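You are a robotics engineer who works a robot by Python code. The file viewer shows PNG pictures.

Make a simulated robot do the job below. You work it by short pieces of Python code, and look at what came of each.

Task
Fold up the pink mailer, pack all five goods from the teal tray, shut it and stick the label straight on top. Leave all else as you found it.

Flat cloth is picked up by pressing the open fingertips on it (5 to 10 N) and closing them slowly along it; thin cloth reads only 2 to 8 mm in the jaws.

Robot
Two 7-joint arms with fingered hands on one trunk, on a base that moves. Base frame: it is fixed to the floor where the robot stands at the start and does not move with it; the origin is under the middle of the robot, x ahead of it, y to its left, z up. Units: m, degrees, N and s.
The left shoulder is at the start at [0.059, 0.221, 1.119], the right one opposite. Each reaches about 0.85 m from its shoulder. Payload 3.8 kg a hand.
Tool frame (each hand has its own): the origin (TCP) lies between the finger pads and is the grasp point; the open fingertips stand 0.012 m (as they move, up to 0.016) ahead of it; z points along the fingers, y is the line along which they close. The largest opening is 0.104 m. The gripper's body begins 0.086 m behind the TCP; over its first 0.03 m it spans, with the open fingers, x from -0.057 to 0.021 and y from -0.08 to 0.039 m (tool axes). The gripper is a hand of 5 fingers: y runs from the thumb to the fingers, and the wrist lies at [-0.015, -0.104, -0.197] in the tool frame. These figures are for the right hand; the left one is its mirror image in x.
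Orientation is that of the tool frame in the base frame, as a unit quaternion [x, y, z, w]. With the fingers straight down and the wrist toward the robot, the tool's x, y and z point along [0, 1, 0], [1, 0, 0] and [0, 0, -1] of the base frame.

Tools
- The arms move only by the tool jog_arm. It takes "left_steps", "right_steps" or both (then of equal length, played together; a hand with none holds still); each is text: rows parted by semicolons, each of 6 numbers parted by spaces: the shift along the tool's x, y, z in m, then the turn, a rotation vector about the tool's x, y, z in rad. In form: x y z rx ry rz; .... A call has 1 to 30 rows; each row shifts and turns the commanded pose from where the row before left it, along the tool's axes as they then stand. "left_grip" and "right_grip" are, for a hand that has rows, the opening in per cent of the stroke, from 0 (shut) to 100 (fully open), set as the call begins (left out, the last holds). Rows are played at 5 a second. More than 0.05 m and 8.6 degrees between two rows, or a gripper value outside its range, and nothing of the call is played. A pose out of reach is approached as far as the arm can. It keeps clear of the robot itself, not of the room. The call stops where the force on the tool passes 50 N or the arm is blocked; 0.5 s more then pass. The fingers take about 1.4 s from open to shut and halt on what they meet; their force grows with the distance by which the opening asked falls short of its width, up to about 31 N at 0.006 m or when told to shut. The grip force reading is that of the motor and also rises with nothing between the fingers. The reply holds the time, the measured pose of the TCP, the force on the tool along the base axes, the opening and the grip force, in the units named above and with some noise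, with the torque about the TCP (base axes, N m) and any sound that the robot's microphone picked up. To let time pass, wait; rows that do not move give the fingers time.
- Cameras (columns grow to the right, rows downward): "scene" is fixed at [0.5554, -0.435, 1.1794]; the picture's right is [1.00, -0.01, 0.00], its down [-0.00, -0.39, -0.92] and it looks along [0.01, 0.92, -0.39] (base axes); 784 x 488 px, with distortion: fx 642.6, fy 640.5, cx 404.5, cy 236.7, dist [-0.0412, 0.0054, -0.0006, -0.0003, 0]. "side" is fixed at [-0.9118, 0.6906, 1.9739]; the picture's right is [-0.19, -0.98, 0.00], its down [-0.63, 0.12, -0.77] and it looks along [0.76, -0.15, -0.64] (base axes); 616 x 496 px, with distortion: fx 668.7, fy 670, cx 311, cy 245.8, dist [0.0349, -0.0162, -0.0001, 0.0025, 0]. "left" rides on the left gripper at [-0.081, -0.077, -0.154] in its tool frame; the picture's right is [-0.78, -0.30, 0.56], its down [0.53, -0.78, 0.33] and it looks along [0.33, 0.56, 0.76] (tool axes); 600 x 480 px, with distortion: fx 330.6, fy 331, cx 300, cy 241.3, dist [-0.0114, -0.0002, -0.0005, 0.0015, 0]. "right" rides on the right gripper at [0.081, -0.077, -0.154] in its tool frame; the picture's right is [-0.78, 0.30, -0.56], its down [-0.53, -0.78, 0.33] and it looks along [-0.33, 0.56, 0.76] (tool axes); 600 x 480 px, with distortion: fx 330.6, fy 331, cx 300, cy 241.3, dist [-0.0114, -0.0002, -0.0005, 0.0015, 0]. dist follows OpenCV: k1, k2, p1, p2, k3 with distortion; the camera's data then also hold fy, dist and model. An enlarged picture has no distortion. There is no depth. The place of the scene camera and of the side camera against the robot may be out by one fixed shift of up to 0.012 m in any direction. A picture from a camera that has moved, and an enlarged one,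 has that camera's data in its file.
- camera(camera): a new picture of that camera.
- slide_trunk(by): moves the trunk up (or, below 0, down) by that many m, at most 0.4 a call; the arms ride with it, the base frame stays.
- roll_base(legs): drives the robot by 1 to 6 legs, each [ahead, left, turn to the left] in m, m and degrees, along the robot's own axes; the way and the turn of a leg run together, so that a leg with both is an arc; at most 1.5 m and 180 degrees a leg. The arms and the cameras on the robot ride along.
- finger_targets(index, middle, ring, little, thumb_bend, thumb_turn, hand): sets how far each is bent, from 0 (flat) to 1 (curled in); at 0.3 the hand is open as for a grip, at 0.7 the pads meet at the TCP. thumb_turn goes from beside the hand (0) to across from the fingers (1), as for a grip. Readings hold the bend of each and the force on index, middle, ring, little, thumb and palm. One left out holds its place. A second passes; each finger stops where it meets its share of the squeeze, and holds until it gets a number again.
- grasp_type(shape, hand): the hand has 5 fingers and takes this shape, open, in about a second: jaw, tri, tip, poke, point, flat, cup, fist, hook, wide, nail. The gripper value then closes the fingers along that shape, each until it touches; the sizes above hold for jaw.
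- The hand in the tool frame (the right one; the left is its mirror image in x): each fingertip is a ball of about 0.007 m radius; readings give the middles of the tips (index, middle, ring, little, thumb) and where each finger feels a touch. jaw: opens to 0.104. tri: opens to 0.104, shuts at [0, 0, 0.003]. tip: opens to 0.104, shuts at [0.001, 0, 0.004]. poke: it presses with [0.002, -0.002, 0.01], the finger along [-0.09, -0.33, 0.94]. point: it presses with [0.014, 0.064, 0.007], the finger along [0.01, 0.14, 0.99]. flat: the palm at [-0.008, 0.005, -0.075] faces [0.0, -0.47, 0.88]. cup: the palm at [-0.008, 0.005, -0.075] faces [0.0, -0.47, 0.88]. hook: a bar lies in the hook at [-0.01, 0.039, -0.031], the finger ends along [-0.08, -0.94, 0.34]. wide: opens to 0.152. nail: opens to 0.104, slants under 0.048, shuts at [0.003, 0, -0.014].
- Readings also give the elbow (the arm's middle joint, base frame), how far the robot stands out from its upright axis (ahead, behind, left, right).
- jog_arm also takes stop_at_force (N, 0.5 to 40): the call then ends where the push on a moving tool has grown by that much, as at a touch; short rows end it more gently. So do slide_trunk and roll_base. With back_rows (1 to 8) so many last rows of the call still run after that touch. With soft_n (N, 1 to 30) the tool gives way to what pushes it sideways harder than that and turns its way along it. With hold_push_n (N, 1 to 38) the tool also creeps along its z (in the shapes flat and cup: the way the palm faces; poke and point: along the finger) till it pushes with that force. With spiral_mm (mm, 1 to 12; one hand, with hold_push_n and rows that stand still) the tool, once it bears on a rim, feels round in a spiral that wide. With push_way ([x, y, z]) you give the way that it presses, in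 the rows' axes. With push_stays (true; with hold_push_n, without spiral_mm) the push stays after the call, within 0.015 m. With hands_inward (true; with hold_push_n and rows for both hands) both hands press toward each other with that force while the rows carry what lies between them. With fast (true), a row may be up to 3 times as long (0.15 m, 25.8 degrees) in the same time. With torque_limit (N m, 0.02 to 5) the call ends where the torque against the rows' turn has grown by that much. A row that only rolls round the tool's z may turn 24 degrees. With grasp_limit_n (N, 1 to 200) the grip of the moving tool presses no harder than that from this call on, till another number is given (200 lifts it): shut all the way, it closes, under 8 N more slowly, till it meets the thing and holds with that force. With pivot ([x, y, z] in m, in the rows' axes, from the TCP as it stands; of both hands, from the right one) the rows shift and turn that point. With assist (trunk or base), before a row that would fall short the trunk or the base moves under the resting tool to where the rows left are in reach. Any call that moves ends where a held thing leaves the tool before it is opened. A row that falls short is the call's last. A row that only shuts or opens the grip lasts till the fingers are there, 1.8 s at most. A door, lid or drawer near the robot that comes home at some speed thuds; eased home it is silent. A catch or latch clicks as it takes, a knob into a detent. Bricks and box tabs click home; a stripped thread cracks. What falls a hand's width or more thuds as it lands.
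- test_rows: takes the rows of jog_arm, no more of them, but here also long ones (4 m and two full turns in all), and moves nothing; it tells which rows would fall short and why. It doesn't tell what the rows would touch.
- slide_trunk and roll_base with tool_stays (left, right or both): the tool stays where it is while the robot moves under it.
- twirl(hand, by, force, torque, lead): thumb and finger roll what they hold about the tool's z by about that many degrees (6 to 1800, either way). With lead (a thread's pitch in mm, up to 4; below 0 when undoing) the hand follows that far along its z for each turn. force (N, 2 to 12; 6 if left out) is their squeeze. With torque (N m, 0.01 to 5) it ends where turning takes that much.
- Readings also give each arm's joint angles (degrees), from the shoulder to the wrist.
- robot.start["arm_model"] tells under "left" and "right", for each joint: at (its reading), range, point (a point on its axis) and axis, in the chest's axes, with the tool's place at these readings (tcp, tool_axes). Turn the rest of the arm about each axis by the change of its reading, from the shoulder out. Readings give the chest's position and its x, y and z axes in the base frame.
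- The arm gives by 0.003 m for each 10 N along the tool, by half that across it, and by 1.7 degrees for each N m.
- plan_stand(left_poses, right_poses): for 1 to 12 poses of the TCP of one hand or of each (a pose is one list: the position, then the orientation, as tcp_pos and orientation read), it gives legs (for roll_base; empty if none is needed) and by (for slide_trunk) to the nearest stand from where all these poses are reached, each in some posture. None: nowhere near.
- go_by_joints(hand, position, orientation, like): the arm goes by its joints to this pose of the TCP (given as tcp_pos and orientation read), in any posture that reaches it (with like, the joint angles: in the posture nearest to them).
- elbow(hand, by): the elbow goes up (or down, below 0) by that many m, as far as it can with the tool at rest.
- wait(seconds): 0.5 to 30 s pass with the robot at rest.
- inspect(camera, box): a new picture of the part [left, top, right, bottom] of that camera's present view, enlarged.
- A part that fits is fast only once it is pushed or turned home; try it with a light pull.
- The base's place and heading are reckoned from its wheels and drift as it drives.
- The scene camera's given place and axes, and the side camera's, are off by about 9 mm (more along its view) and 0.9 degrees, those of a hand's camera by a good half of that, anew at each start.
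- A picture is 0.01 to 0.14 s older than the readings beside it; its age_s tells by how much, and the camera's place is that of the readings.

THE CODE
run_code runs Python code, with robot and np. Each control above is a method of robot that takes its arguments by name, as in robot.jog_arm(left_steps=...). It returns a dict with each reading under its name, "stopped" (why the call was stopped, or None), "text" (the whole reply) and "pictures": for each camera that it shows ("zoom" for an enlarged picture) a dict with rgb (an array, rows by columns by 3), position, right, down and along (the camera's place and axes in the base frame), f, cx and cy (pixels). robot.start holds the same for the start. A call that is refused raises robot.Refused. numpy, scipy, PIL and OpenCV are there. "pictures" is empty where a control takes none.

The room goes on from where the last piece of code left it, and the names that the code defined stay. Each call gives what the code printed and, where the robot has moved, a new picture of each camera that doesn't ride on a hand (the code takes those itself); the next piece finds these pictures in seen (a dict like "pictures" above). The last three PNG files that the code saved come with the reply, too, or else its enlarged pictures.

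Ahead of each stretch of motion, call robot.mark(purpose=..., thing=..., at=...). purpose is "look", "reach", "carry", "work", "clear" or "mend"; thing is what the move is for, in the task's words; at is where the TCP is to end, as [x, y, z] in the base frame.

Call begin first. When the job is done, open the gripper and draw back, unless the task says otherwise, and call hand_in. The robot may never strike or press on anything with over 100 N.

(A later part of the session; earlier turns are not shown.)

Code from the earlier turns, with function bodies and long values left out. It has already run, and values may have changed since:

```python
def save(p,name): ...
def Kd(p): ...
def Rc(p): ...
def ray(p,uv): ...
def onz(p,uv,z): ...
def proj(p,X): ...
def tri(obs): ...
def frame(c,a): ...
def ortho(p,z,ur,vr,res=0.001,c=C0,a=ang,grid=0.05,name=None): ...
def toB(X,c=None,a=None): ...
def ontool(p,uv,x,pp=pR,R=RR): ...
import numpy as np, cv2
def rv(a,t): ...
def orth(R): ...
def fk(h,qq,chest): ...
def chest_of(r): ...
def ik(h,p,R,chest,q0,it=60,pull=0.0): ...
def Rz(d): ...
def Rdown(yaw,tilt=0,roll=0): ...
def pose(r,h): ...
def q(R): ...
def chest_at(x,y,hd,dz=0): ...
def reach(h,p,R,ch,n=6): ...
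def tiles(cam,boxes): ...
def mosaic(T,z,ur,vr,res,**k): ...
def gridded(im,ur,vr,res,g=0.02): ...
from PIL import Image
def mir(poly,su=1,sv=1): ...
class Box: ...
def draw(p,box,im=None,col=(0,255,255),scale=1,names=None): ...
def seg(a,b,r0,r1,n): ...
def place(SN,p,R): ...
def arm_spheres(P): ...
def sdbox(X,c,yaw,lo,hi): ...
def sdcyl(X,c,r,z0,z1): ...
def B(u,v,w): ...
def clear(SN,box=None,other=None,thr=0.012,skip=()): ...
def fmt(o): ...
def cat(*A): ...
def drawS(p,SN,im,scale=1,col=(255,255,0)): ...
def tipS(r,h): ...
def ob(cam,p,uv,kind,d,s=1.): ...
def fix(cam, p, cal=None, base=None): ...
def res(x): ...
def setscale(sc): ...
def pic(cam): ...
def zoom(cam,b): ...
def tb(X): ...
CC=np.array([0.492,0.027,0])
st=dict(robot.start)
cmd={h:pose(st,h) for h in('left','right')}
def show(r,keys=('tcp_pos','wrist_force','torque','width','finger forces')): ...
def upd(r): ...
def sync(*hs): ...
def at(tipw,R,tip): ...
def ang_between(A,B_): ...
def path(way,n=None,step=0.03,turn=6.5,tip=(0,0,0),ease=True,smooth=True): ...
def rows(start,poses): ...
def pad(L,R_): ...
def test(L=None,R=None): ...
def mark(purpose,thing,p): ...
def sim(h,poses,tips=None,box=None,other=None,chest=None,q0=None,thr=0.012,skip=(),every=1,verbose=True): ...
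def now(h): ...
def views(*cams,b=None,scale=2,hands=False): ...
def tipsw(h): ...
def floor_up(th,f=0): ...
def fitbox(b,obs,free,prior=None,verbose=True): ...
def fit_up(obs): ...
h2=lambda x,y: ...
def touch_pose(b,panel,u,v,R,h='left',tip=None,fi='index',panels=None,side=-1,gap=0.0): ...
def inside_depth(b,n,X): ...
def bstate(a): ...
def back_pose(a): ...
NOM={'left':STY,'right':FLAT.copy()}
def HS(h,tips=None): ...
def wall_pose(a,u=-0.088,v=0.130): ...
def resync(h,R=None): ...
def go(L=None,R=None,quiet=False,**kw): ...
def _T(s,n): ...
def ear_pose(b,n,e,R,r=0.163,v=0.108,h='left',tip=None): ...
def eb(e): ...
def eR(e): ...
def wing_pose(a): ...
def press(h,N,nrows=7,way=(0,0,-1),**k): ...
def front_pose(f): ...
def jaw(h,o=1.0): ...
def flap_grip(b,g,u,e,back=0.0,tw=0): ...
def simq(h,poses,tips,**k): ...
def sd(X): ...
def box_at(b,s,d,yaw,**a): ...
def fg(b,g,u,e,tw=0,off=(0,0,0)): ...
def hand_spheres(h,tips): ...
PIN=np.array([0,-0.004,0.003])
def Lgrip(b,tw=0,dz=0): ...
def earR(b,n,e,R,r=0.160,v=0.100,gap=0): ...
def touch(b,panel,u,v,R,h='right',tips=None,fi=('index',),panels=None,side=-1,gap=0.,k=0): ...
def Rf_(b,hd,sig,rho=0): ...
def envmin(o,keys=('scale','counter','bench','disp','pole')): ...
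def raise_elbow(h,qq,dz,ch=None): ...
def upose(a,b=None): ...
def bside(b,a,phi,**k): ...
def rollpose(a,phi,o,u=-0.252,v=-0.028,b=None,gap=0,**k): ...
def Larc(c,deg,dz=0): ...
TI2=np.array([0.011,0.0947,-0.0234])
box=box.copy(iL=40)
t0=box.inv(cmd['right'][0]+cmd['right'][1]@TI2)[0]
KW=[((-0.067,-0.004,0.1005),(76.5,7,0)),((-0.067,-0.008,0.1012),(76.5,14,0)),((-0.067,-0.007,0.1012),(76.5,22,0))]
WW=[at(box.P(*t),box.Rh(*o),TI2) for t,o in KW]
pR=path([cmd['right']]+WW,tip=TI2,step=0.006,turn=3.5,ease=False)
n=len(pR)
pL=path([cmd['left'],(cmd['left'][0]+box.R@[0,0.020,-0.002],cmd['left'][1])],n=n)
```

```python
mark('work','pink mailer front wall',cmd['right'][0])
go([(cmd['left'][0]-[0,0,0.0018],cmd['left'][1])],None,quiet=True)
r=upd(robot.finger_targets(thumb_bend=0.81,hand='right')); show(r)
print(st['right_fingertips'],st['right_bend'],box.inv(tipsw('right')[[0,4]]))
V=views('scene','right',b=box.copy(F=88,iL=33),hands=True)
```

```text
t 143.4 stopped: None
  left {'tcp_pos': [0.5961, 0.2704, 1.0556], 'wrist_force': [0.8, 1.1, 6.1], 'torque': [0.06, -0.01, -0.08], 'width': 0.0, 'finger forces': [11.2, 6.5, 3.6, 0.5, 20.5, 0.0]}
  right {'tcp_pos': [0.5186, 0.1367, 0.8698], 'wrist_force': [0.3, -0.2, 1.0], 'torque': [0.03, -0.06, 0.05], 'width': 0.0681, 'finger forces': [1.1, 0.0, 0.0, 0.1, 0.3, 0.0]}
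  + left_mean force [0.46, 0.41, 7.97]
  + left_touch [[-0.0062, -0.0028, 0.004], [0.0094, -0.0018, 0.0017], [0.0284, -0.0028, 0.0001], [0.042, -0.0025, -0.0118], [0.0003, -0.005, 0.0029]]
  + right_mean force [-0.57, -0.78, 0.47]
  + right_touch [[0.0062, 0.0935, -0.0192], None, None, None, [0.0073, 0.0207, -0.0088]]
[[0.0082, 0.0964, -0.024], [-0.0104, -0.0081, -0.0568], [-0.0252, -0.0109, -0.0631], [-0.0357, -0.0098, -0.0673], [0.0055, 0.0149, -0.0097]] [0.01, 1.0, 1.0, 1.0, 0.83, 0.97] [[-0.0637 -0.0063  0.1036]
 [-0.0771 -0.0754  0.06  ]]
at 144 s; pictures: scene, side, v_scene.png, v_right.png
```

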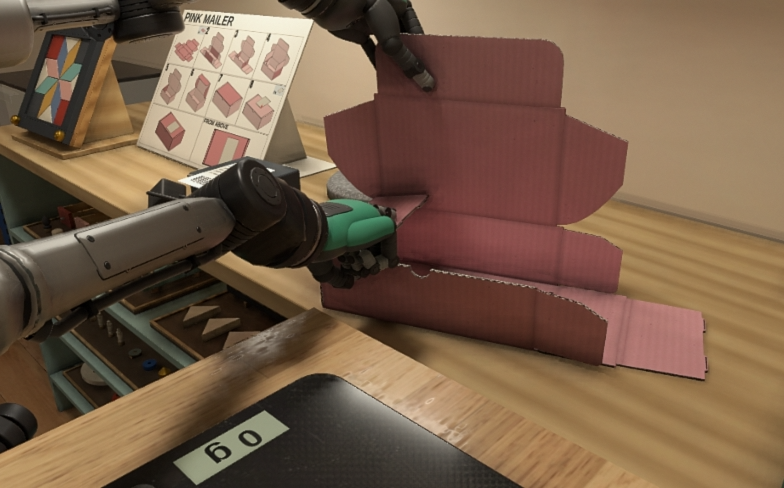

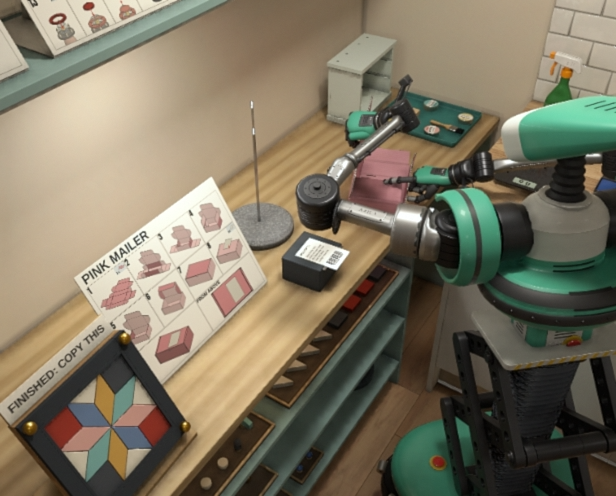

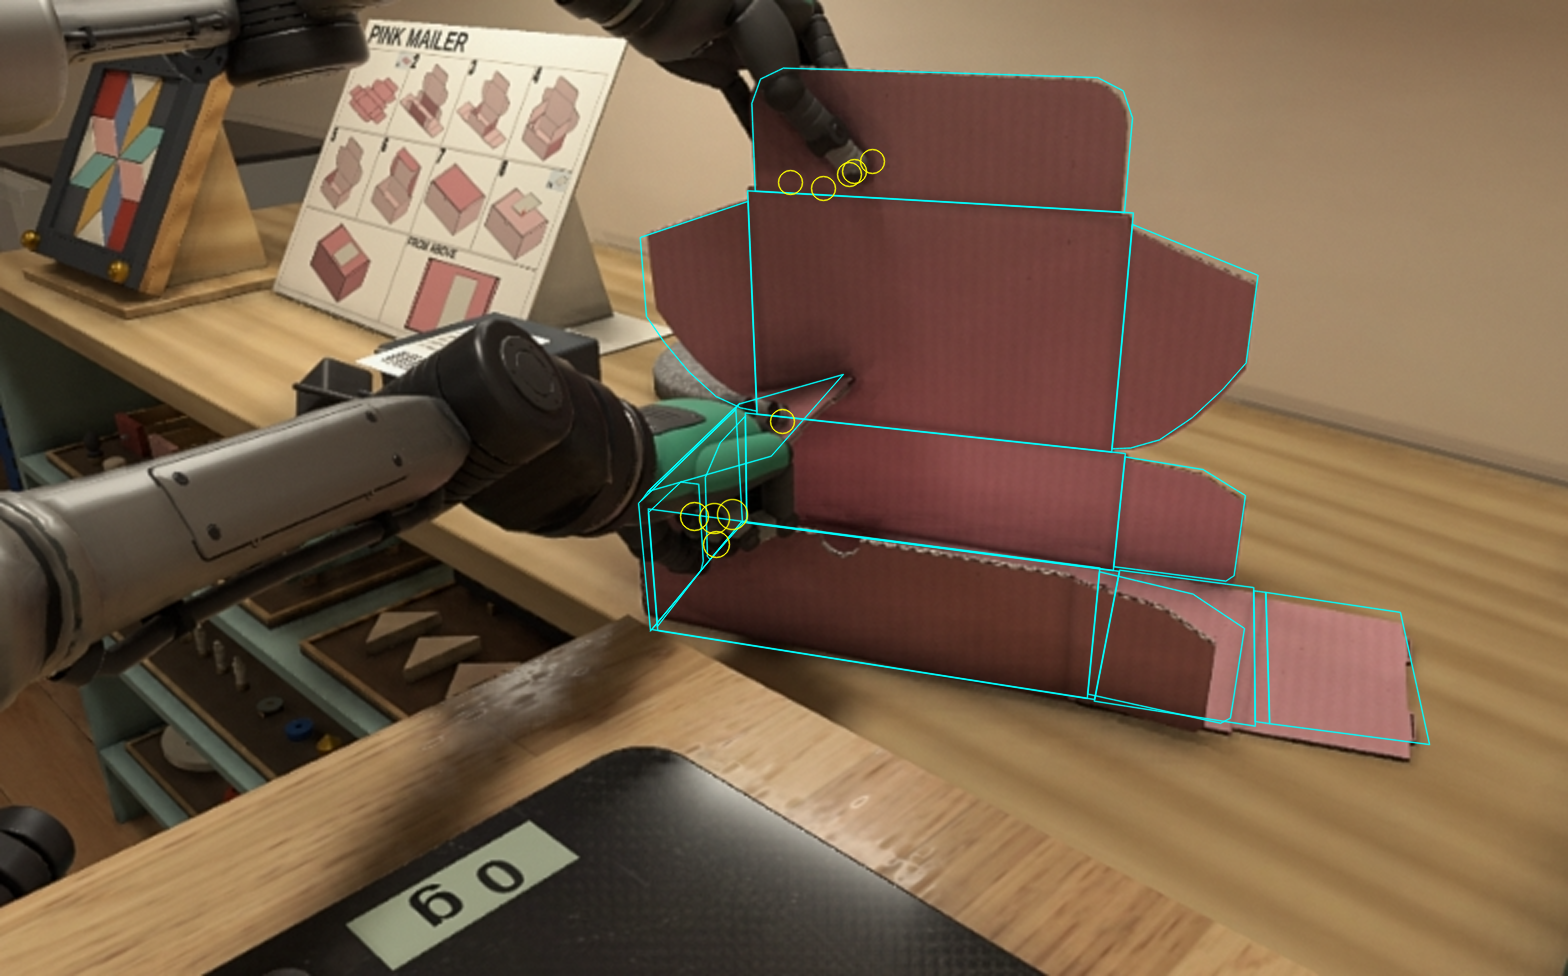

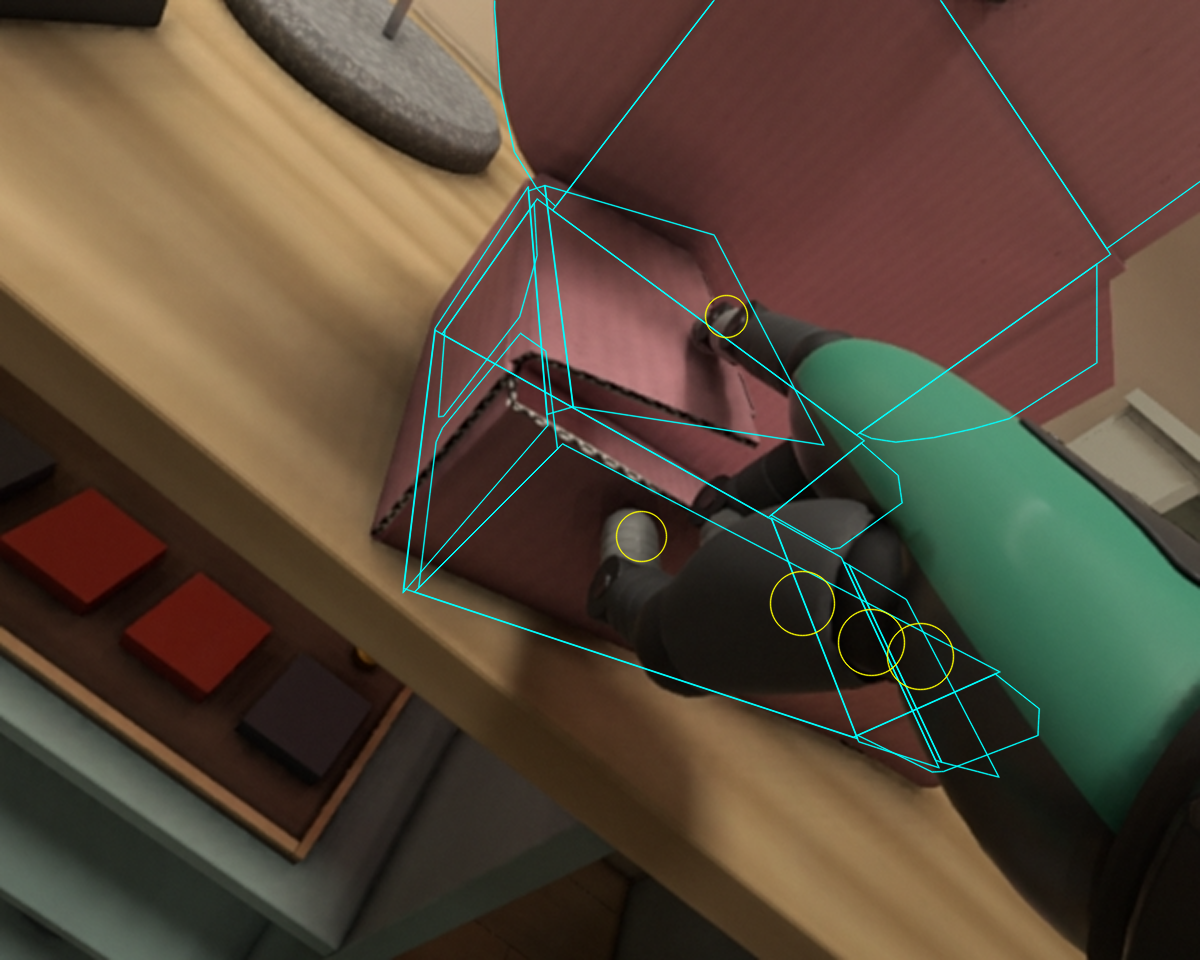

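```python
V=views('scene','left','right',b=None,hands=False)
z=zoom('right',[165,60,425,330]); Image.fromarray(cv2.resize(z['rgb'],None,fx=2,fy=2,interpolation=cv2.INTER_CUBIC)).save('z.png')
for n in('scene','left'): Image.fromarray(cv2.resize(V[n]['rgb'],None,fx=2,fy=2,interpolation=cv2.INTER_CUBIC)).save('v_%s.png'%n)
r=robot.camera(camera='right'); print({k:v for k,v in r.items() if k in('t','right_fingertips','right_finger forces','left_wrist_force')})
```

```text
{}
at 144 s; pictures: z.png, v_scene.png, v_left.png
```

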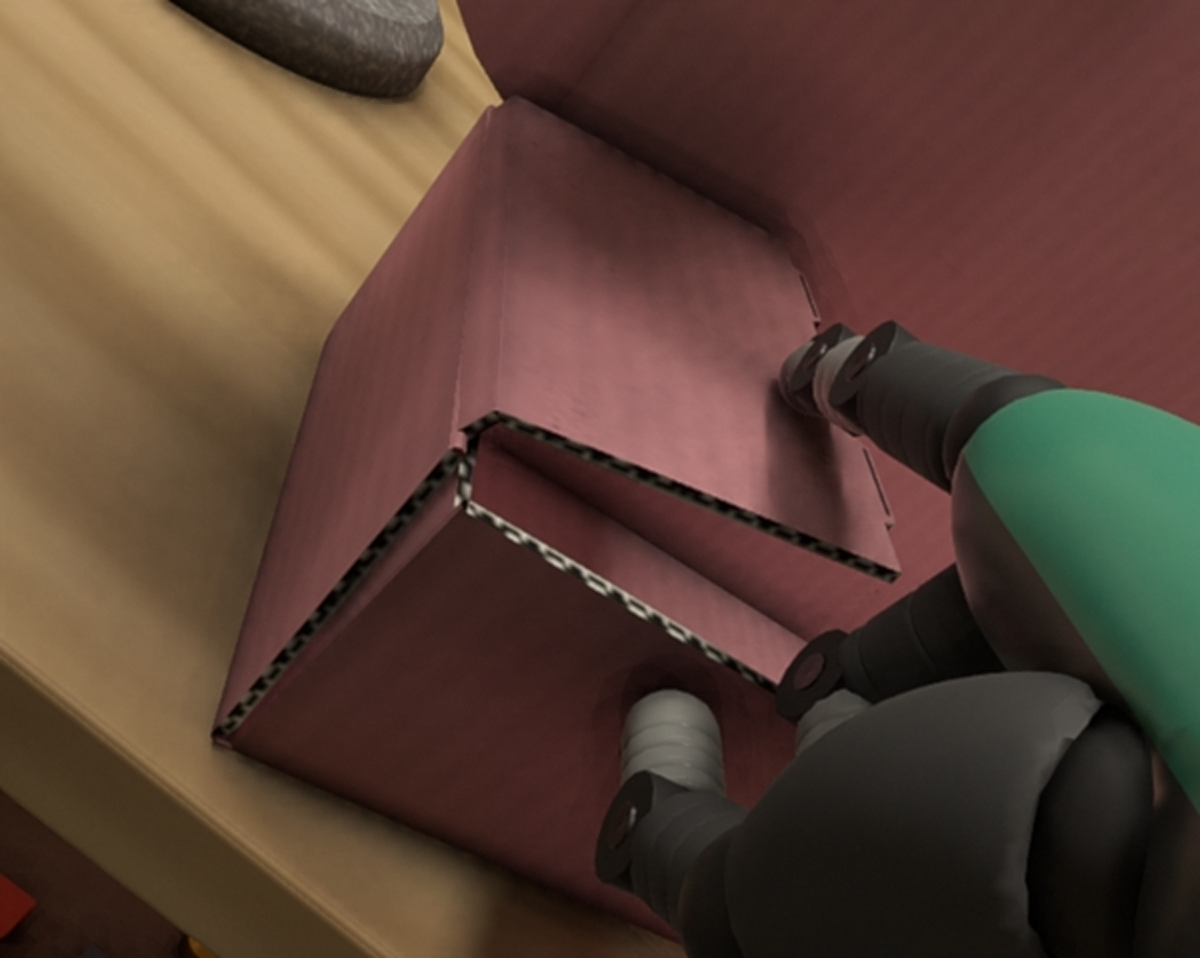

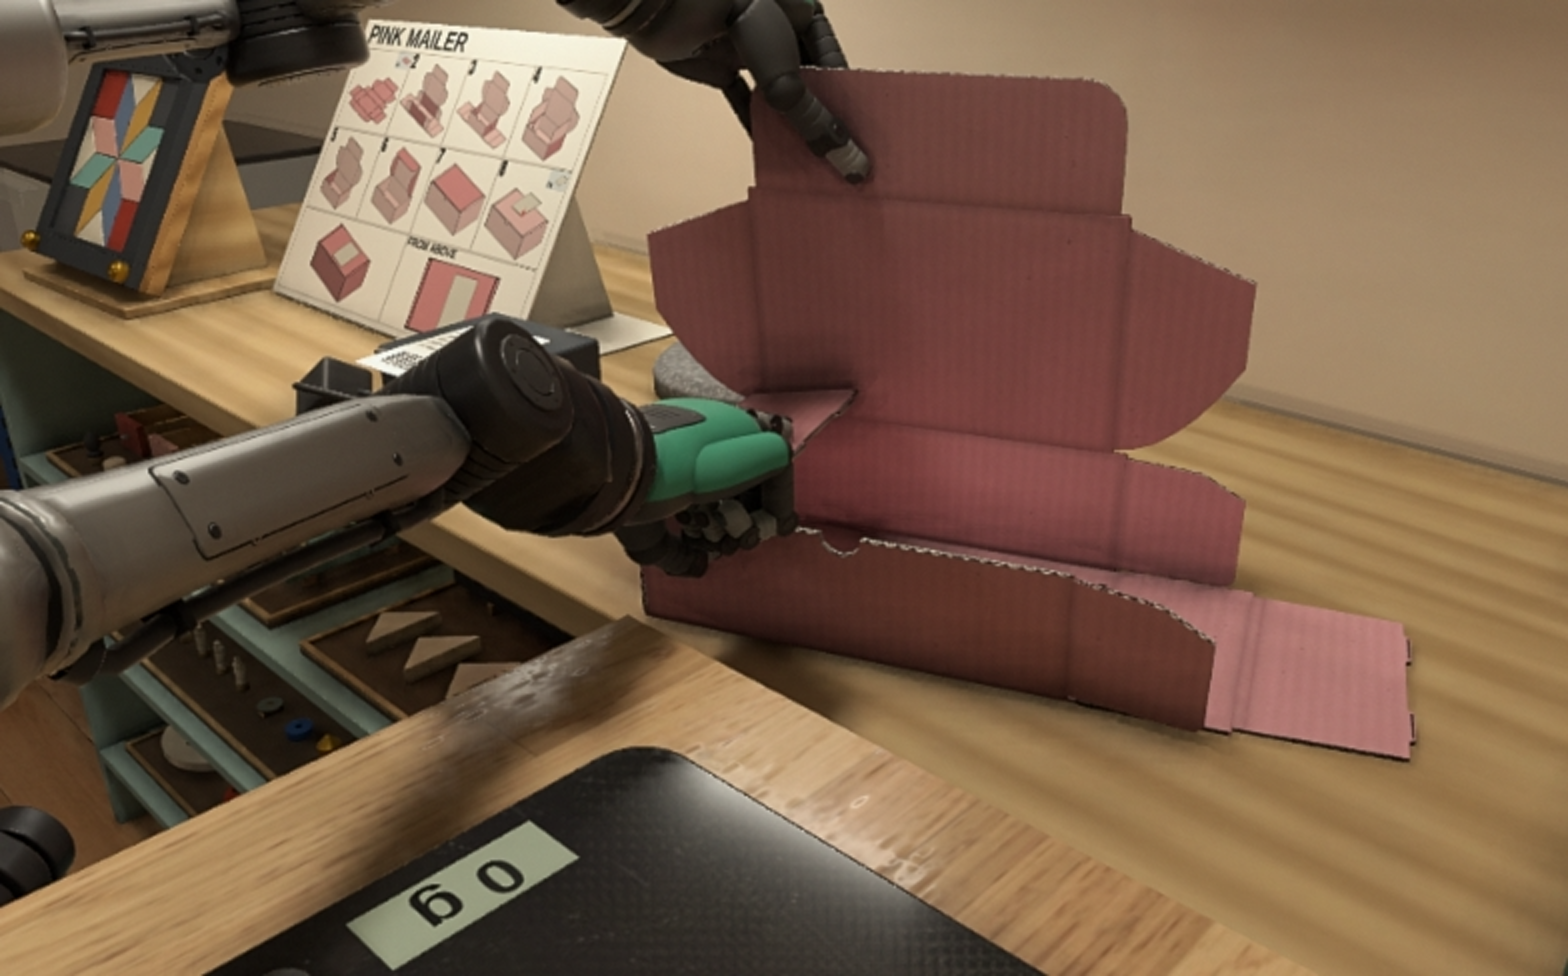

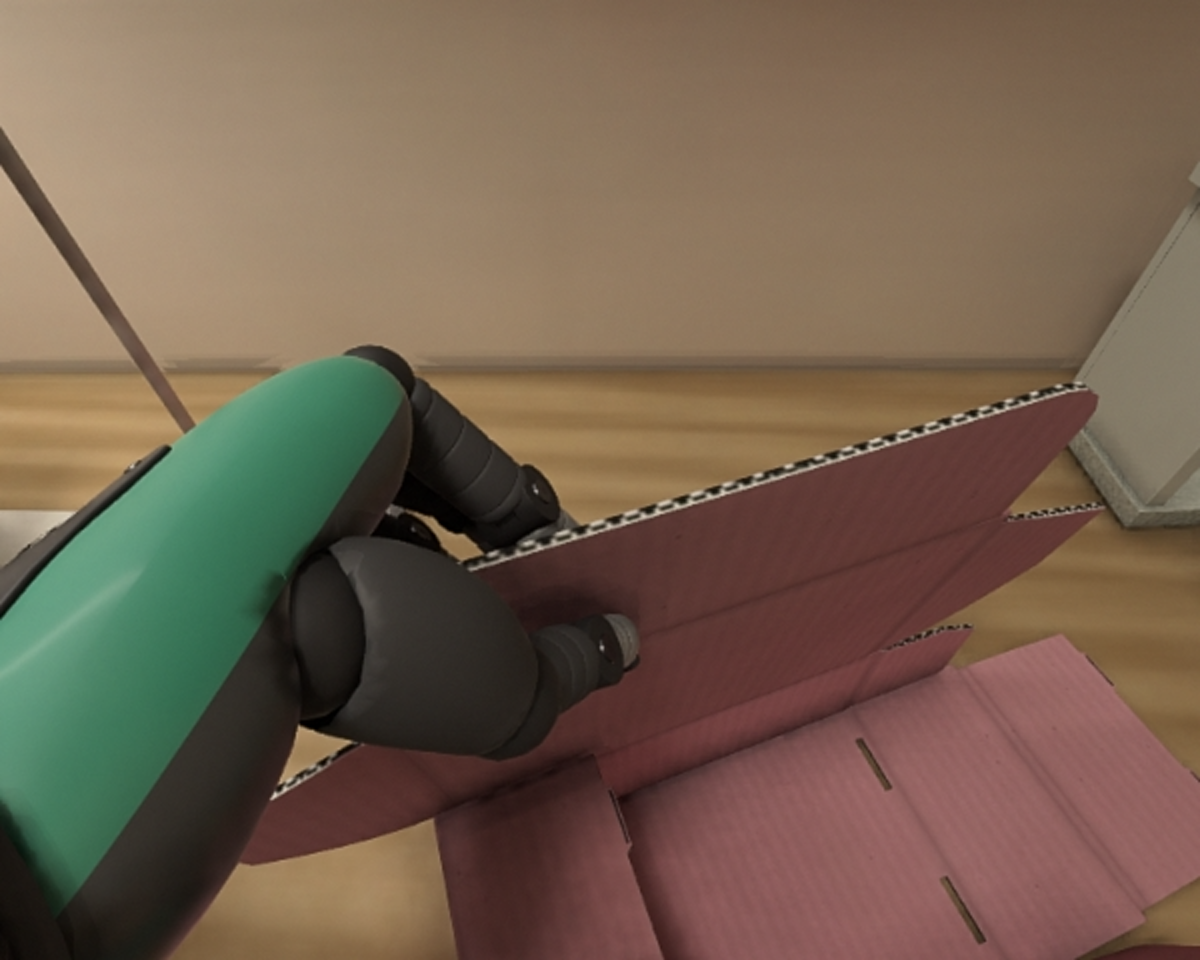

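```python
lc,sc=V['left'],V['scene']
obs=[(sc,h2(1409,757),'iR',(267.5,-64)),(sc,h2(1403,623),'iR',(267.5,64)),(sc,h2(1255,284),'wR',(170,249)),(sc,h2(648,236),'wL',(-170,249)),(sc,h2(1244,498),'eBR',(179,125)),
(sc,h2(1214,644),'eFR',(179,-125),-3),(sc,h2(1072,578),'F',(112.5,-142),-3),(z,h2(465,512),'F',(-112.5,-142),-3),(z,h2(775,235),'iL',(-267.5,64),-3),(z,h2(901,571),'iL',(-267.5,-64),-3),(sc,h2(856,390),'iL',(-267.5,64),-3),(z,h2(451,446),'oL',(-190.5,-71),-3),(lc,h2(1061,635),'iR',(267.5,64)),(lc,h2(1102,510),'wR',(170,249)),(lc,h2(973,628),'eBR',(179,125)),(lc,h2(592,754),'iL',(-267.5,64),-3),(z,h2(212,735),'oL',(-116,-71),-3),(z,h2(497,411),'iL',(-197,-67),-3)]
b_=box.copy(F=83,sL=40,iL=40,lid=8)
box=fitbox(b_,obs,['x','y','yaw','B','lid','F','oL','iL','sL','eFR'])
print(box.inv(tipsw('right')[[0,4]]), box.inv(CC+[0,0,0.91]),sd(box.c))
T3=np.array(st['right_fingertips'])
print(fmt(clear(place(hand_spheres('right',T3),*pose(st,'right')),box,thr=0.03)))
Rf,tf=box.T('flap'); p,R=pose(st,'left'); print((p+R@PIN-tf)@Rf, box.inv(p+R@PIN))
Image.fromarray(draw(z,box,scale=2)).save('z.png')
```

```text
fit [0.6145 0.2058 0.8243] -22.47 [0. 0. 0.] {'B': 88.9, 'lid': 10.3, 'wL': 5.7, 'eBL': 90.0, 'F': 81.3, 'eFL': 90.0, 'eFR': -7.1, 'wR': -2.0, 'oL': 87.8, 'sL': 85.2, 'iL': -4.5} res mm [-0.1 -0.9 -0.6 -0.2  1.   0.5 -1.   0.4  1.3  1.   0.4  0.2  0.  -0.2  2.2  0.6  2.6  1.4  0.9 -0.7  1.   0.3 -1.5 -4.5 -1.3  1.8 -0.1 -0.7 -0.6
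  0.3 -1.2  3.   0.1 -1.3  1.9  0.4]
[[-0.058  -0.0196  0.1036]
 [-0.0661 -0.0895  0.06  ]] [[-0.0448 -0.212   0.0857]] [[-0.0575  0.133 ]]
thumb/F:-1 middle/F:3 index/iL:5 ring/F:9 middle/iL:18 little/F:23 ring/iL:27 thumb/iL:27
[-0.04    0.301  -0.0014] [[-0.04    0.0489  0.2285]]
at 144 s; pictures: z.png
```

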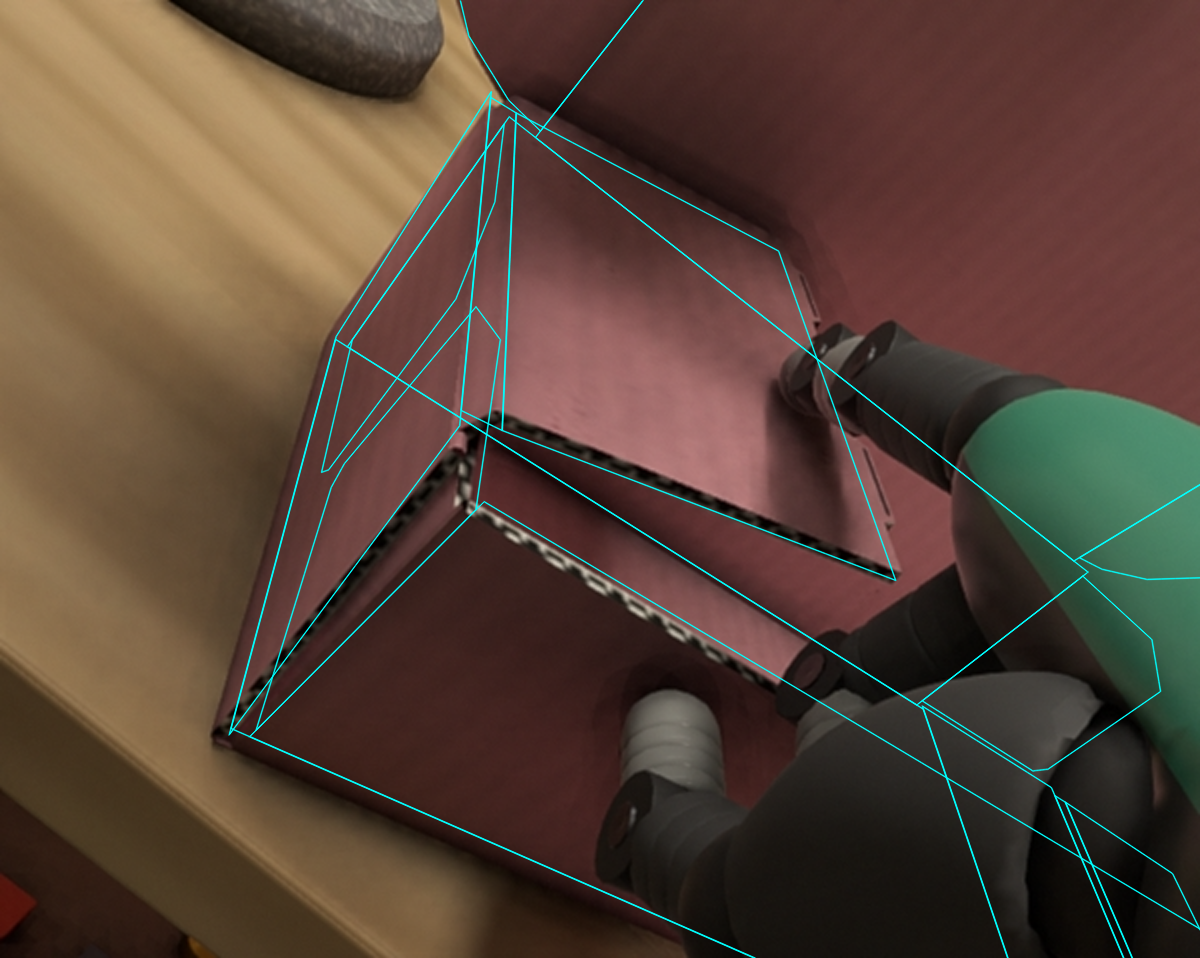

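```python
box.a.update(sL=40,iL=39,oL=89)
T3=np.array(st['right_fingertips']); T3[0]=[0.0105,0.096,-0.0245]; TT=T3[4].copy()
p,R=pose(st,'right'); offR=p-cmd['right'][0]; print(offR,np.round(box.R.T@R,2))
def forkpose(o,ui,vt,zt,b=None):
    b=b or box; R=b.Rh(*o); d=b.R.T@R@(T3[0]-TT); return at(b.P(ui-d[0],vt,zt),R,TT)
def phi_of(pz,tips,b):
    S,N=place(hand_spheres('right',tips),*pz); S=S[np.isin(N,['index','middle','ring'])]
    for ph in np.arange(60,200,1.):
        c=b.copy(sL=ph/2,iL=ph/2); Rp,tp=c.T('iL'); L=(S[:,:3]-tp)@Rp
        m=(L[:,0]>-0.277)&(L[:,0]<-0.2)&(np.abs(L[:,1])<0.07)
        if not m.any() or (-(L[m,2]+0.003)-S[m,3]).min()>=0: return ph
KF=[((81,17,0),-0.058,-0.0835,0.062),((81,10,0),-0.057,-0.0810,0.0635),((81,0,0),-0.057,-0.0805,0.0635),((80,-10,0),-0.060,-0.0805,0.0635),((79,-19,0),-0.067,-0.0805,0.0635),((77,-27,2),-0.078,-0.0805,0.0635)]
WF=[forkpose(*k) for k in KF]; PH=[phi_of(w,T3,box) for w in WF]; print(PH,[box.inv(p+R@T3[0])[0].round(3).tolist() for p,R in WF],[box.inv(p+R@TT)[0,0].round(3) for p,R in WF])
Ln=(cmd['left'][0]+box.R@[0,0.014,-0.0005],cmd['left'][1]); oL,_=simq('left',[Ln],NOM['left'],verbose=False)
o,qq=simq('right',WF,T3,box=[box.copy(F=88.5,lid=4,sL=ph/2,iL=ph/2) for ph in PH],other=oL[0],thr=0.012)
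```

```text
[ 0.0006 -0.0004  0.0015] [[-0.99  0.14  0.06]
 [ 0.15  0.92  0.37]
 [-0.    0.37 -0.93]]
[np.float64(83.0), np.float64(90.0), np.float64(103.0), np.float64(118.0), np.float64(133.0), np.float64(150.0)] [[-0.058, -0.01, 0.1], [-0.057, -0.004, 0.092], [-0.057, 0.0, 0.078], [-0.06, 0.002, 0.064], [-0.067, 0.0, 0.051], [-0.078, -0.002, 0.04]] [np.float64(-0.065), np.float64(-0.064), np.float64(-0.065), np.float64(-0.069), np.float64(-0.078), np.float64(-0.09)]
   0  thumb/F:1 index/iL:1 middle/F:5 middle/iL:10 ring/F:11 
   1  thumb/F:-2 index/iL:1 middle/F:3 middle/iL:4 ring/F:8 
   2  thumb/F:-2 index/iL:0 middle/F:2 ring/F:5 thumb/iL:8 middle/iL:9 
   3  thumb/F:-2 middle/F:0 index/iL:1 ring/F:3 thumb/iL:7 
   4  thumb/F:-2 middle/F:-1 index/iL:1 ring/F:2 thumb/iL:9 
   5  middle/F:-3 thumb/F:-2 ring/F:-1 index/iL:1 thumb/iL:9 little/F:10 ('q', [105.0, -9.0, -100.0, 56.0, -80.0, 73.0, -170.0], 'elb', [-0.12, -0.43, 0.32])
at 144 s; pictures: none, as the robot has not moved
```

```python
KF=[((81,17,0),-0.058,-0.0845,0.062),((80,10,0),-0.057,-0.0820,0.0635),((78,0,0),-0.057,-0.0815,0.064),((75,-10,0),-0.060,-0.0815,0.0645),((72,-19,0),-0.067,-0.0815,0.065),((69,-27,0),-0.077,-0.0815,0.065)]
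WF=[forkpose(*k) for k in KF]; WF=[(p-offR,R) for p,R in WF]
pR=path([cmd['right']]+WF,tip=T3[0],step=0.008,turn=3.6); n=len(pR); print(n)
o,qq=simq('right',pR,T3,other=oL[0],thr=0.012); print(box.inv(pR[-1][0]+pR[-1][1]@TT))
pL=path([cmd['left'],Ln],n=4)
mark('work','pink mailer left inner wall',pR[-1][0])
r=go(pL,pR)
print(st['right_fingertips'],box.inv(tipsw('right')[[0,4]]))
box=box.copy(F=88,lid=4,sL=72,iL=72)
V=views('scene','left','right',b=box,hands=True)
```

```text
17
   16   ('q', [106.0, -8.0, -101.0, 61.0, -83.0, 73.0, -157.0], 'elb', [-0.11, -0.43, 0.32])
[[-0.1013 -0.0813  0.0635]]
t 147.7 stopped: None
  left {'tcp_pos': [0.6018, 0.2854, 1.0564], 'wrist_force': [-2.2, 0.5, 9.6], 'torque': [0.02, 0.02, -0.11], 'width': 0.0, 'finger forces': [15.7, 4.6, 4.8, 0.0, 24.4, 0.0]}
  right {'tcp_pos': [0.4823, 0.1524, 0.8865], 'wrist_force': [2.6, -0.3, 1.9], 'torque': [0.08, -0.12, -0.19], 'width': 0.0657, 'finger forces': [2.3, 0.9, 0.0, 0.0, 0.0, 0.0]}
  + left_touch [[-0.006, -0.0023, 0.0029], [0.0099, -0.0031, 0.001], [0.0272, -0.0038, -0.0005], None, [0.0005, -0.0059, 0.003]]
  + right_touch [[0.0239, 0.0923, -0.0166], [-0.0088, 0.0297, -0.0247], None, None, None]
  + left joints allow a turn about the tool's z of [80.0, -70.0]
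  + right joints allow a turn about the tool's z of [50.0, -10.0]
  err left [-2.5 -0.5  5.5] 0.4 elbow [0.2164, 0.4672, 1.1263] [98.5, 62.7, -76.1, 115.1, 40.7, -91.0, 122.3]
  err right [ 0.7 -0.4  0.5] 0.9 elbow [0.3433, -0.154, 1.1327] [102.7, -7.2, -96.2, 62.1, -88.7, 76.3, -156.2]
[[0.0205, 0.0926, -0.0199], [-0.0097, -0.0072, -0.0586], [-0.0252, -0.0109, -0.0631], [-0.0357, -0.0098, -0.0673], [0.0079, 0.013, -0.0125]] [[-0.0866 -0.0072  0.0382]
 [-0.1027 -0.0809  0.0675]]
at 148 s; pictures: scene, side, v_scene.png, v_left.png, v_right.png
```

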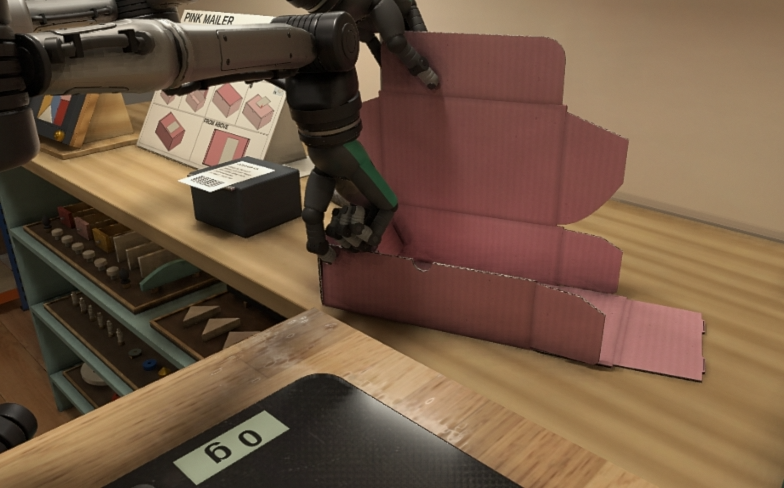

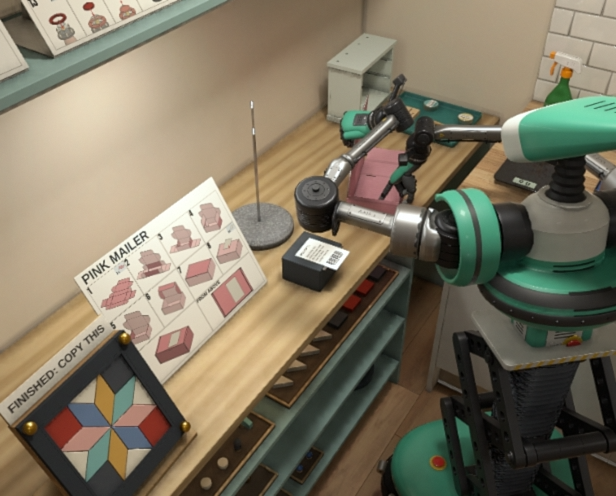

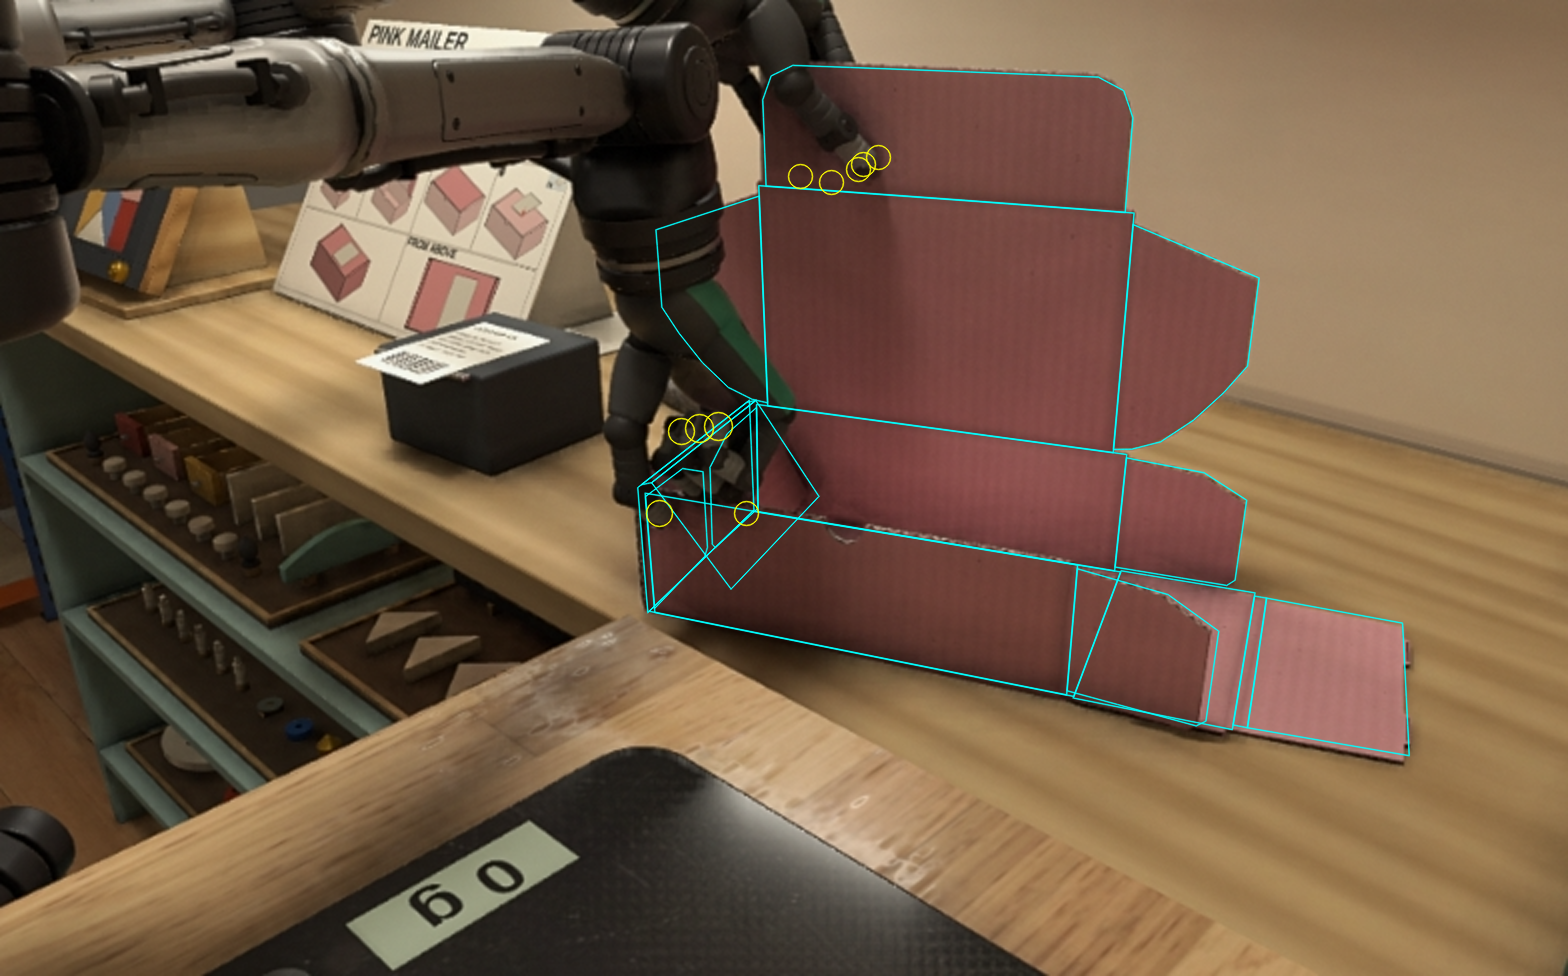

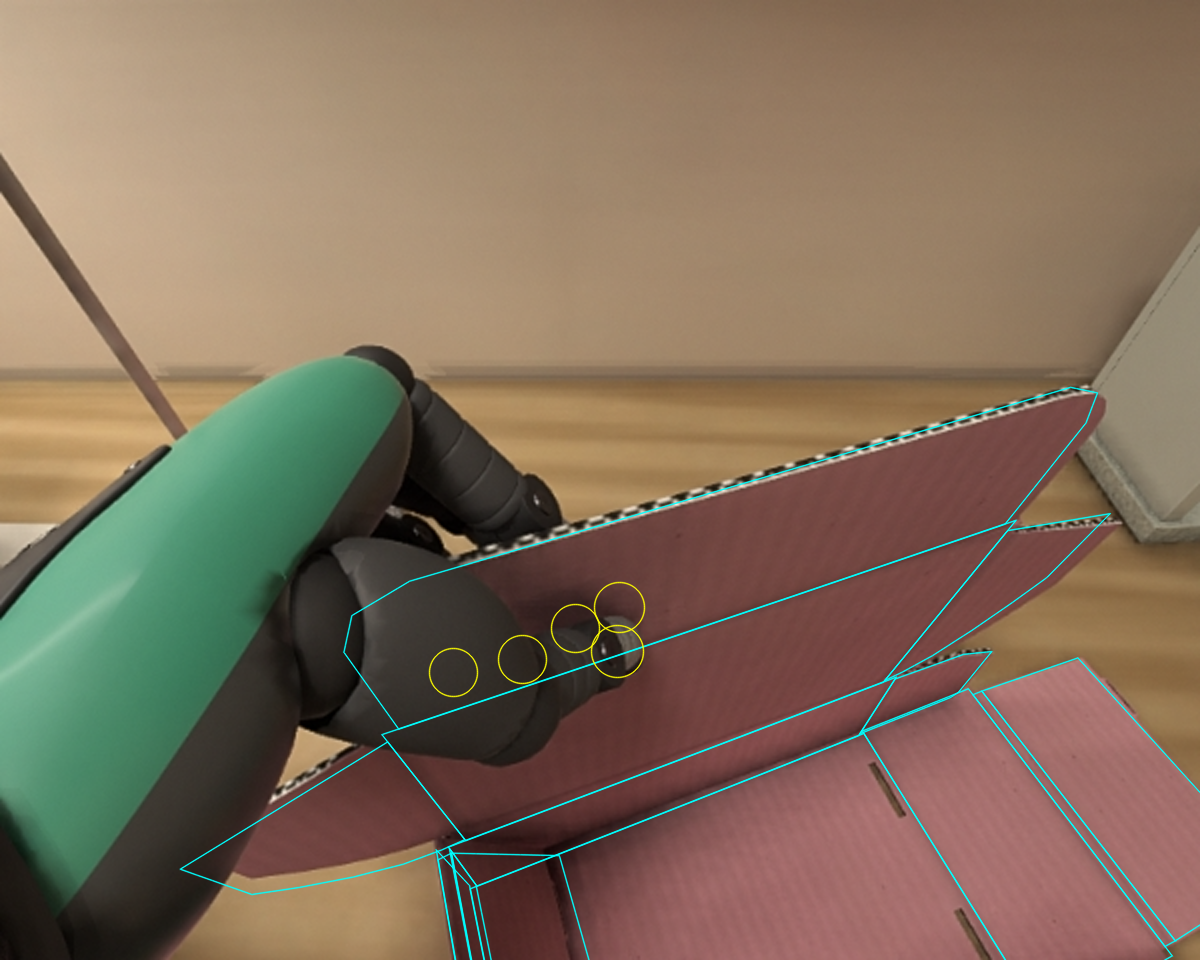

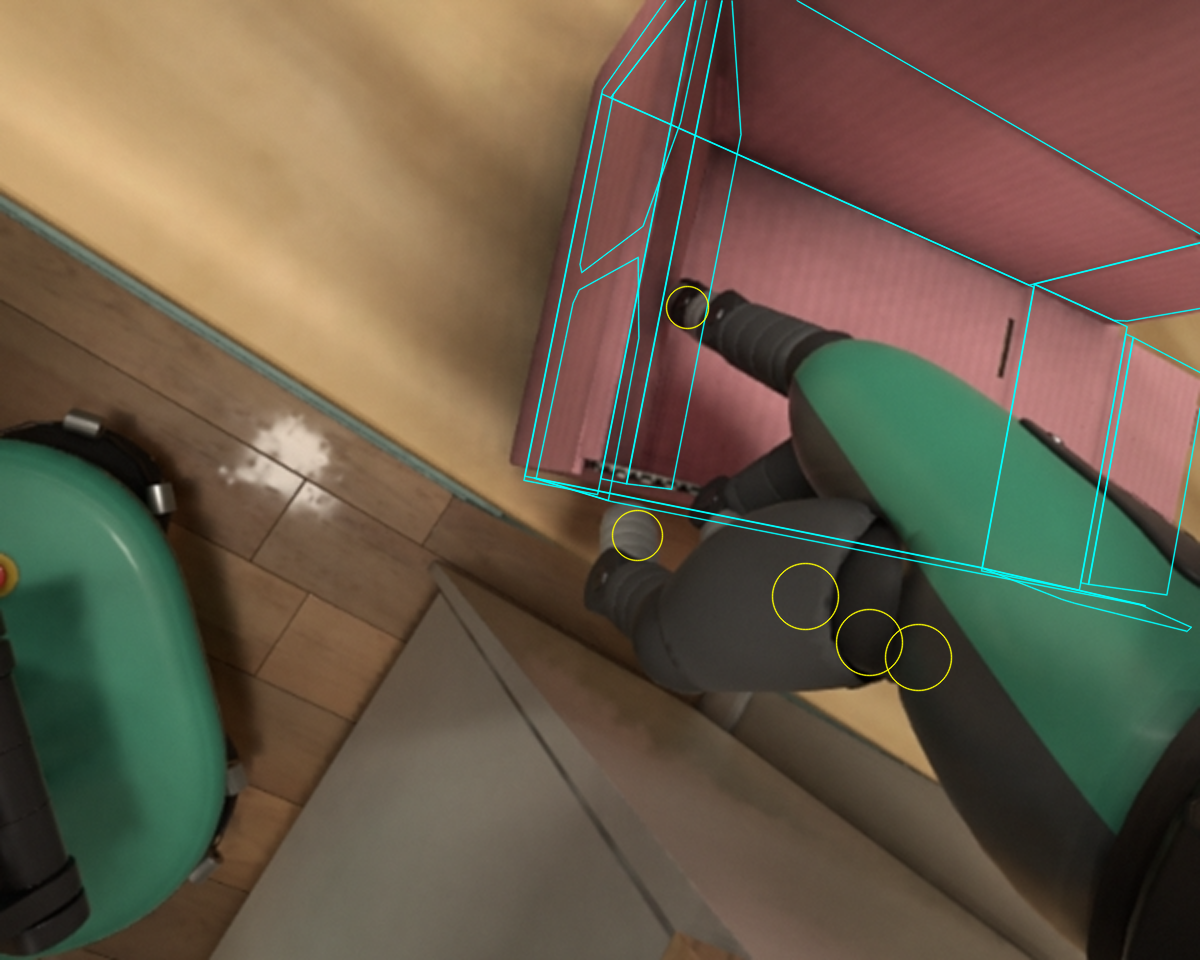

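```python
lc,sc,rc=V['left'],V['scene'],V['right']
obs=[(sc,h2(1404,760),'iR',(267.5,-64)),(sc,h2(1402,625),'iR',(267.5,64)),(sc,h2(1258,277),'wR',(170,249)),(sc,h2(1246,500),'eBR',(179,125)),
(sc,h2(1209,629),'eFR',(179,-125),-3),(lc,h2(1079,658),'iR',(267.5,64)),(lc,h2(1118,522),'wR',(170,249)),(lc,h2(992,652),'eBR',(179,125)),(lc,h2(549,856),'iL',(-267.5,64),-3),(rc,h2(511,463),'oL',(-116,-71),-3),(rc,h2(575,473),'oL',(-190.5,-71),-3),(rc,h2(596,78),'oL',(-116,71),-3),(sc,h2(812,490),'iL',(-267.5,64),-3)]
box=fitbox(box,obs,['x','y','yaw','B','lid','F','oL','iL'])
T4=np.array(st['right_fingertips']); print(box.inv(tipsw('right')[[0,4]]))
print(fmt(clear(place(hand_spheres('right',T4),*pose(st,'right')),box,thr=0.012)))
print(box.inv(cmd['right'][0]+cmd['right'][1]@T3[0]))
KP=[((67,-30,3),(-0.086,-0.007,0.038)),((65,-33,6),(-0.096,-0.011,0.036)),((63,-36,9),(-0.106,-0.015,0.034))]
WP=[at(box.P(*t),box.Rh(*o),T3[0]) for o,t in KP]
o,qq=simq('right',WP,T3,box=[box.copy(sL=ph/2,iL=ph/2,oL=90) for ph in(158,170,180)],other=now('left'),thr=0.012)
print([box.inv(p+R@TT)[0].round(3).tolist() for p,R in WP])
```

```text
fit [0.6141 0.208  0.8243] -23.24 [0. 0. 0.] {'B': 89.0, 'lid': 5.7, 'wL': 5.7, 'eBL': 90.0, 'F': 90.6, 'eFL': 90.0, 'eFR': -7.1, 'wR': -2.0, 'oL': 86.6, 'sL': 72.0, 'iL': 78.0} res mm [ 0.  -1.9 -0.3 -0.6 -0.3  1.5 -0.2  0.1  1.5  0.3  0.2  1.5 -0.2 -0.3 -0.1  0.2 -0.4 -1.8  0.3  1.5 -1.5  0.1 -0.  -0.6  0.7  2.6]
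[[-0.0853 -0.0103  0.0382]
 [-0.1004 -0.0842  0.0675]]
index/iL:-6 middle/F:-3 thumb/F:4 ring/F:5 thumb/iL:10
[[-0.0764 -0.0088  0.0399]]
   0  middle/F:-4 index/iL:-1 thumb/F:0 ring/F:1 thumb/oL:4 thumb/eFL:4 thumb/iL:6 thumb/sL:9 middle/iL:10 
   1  middle/F:-4 index/iL:-2 ring/F:3 middle/iL:3 thumb/oL:4 thumb/F:4 index/sL:5 middle/sL:6 thumb/eFL:6 middle/eFL:10 index/eFL:10 thumb/sL:10 thumb/iL:11 middle/oL:12 
   2  index/iL:-5 middle/F:-4 index/sL:-2 middle/iL:0 middle/sL:1 index/eFL:2 middle/eFL:3 middle/oL:4 index/oL:5 ring/F:5 thumb/oL:9 ('q', [100.0, -11.0, -93.0, 54.0, -81.0, 83.0, -156.0], 'elb', [-0.12, -0.43, 0.3])
[[-0.11, -0.081, 0.065], [-0.121, -0.083, 0.067], [-0.13, -0.086, 0.068]]
at 148 s; pictures: none, as the robot has not moved
```

```python
z=zoom('right',[240,130,400,258]); Image.fromarray(draw(z,box,scale=2)).save('z.png')
z2=zoom('scene',[300,190,440,315]); Image.fromarray(cv2.resize(z2['rgb'],None,fx=2,fy=2,interpolation=cv2.INTER_CUBIC)).save('z2.png')
z3=zoom('left',[190,390,330,480]); Image.fromarray(draw(z3,box,scale=2)).save('z3.png')
```

```text
at 148 s; pictures: z.png, z2.png, z3.png
```

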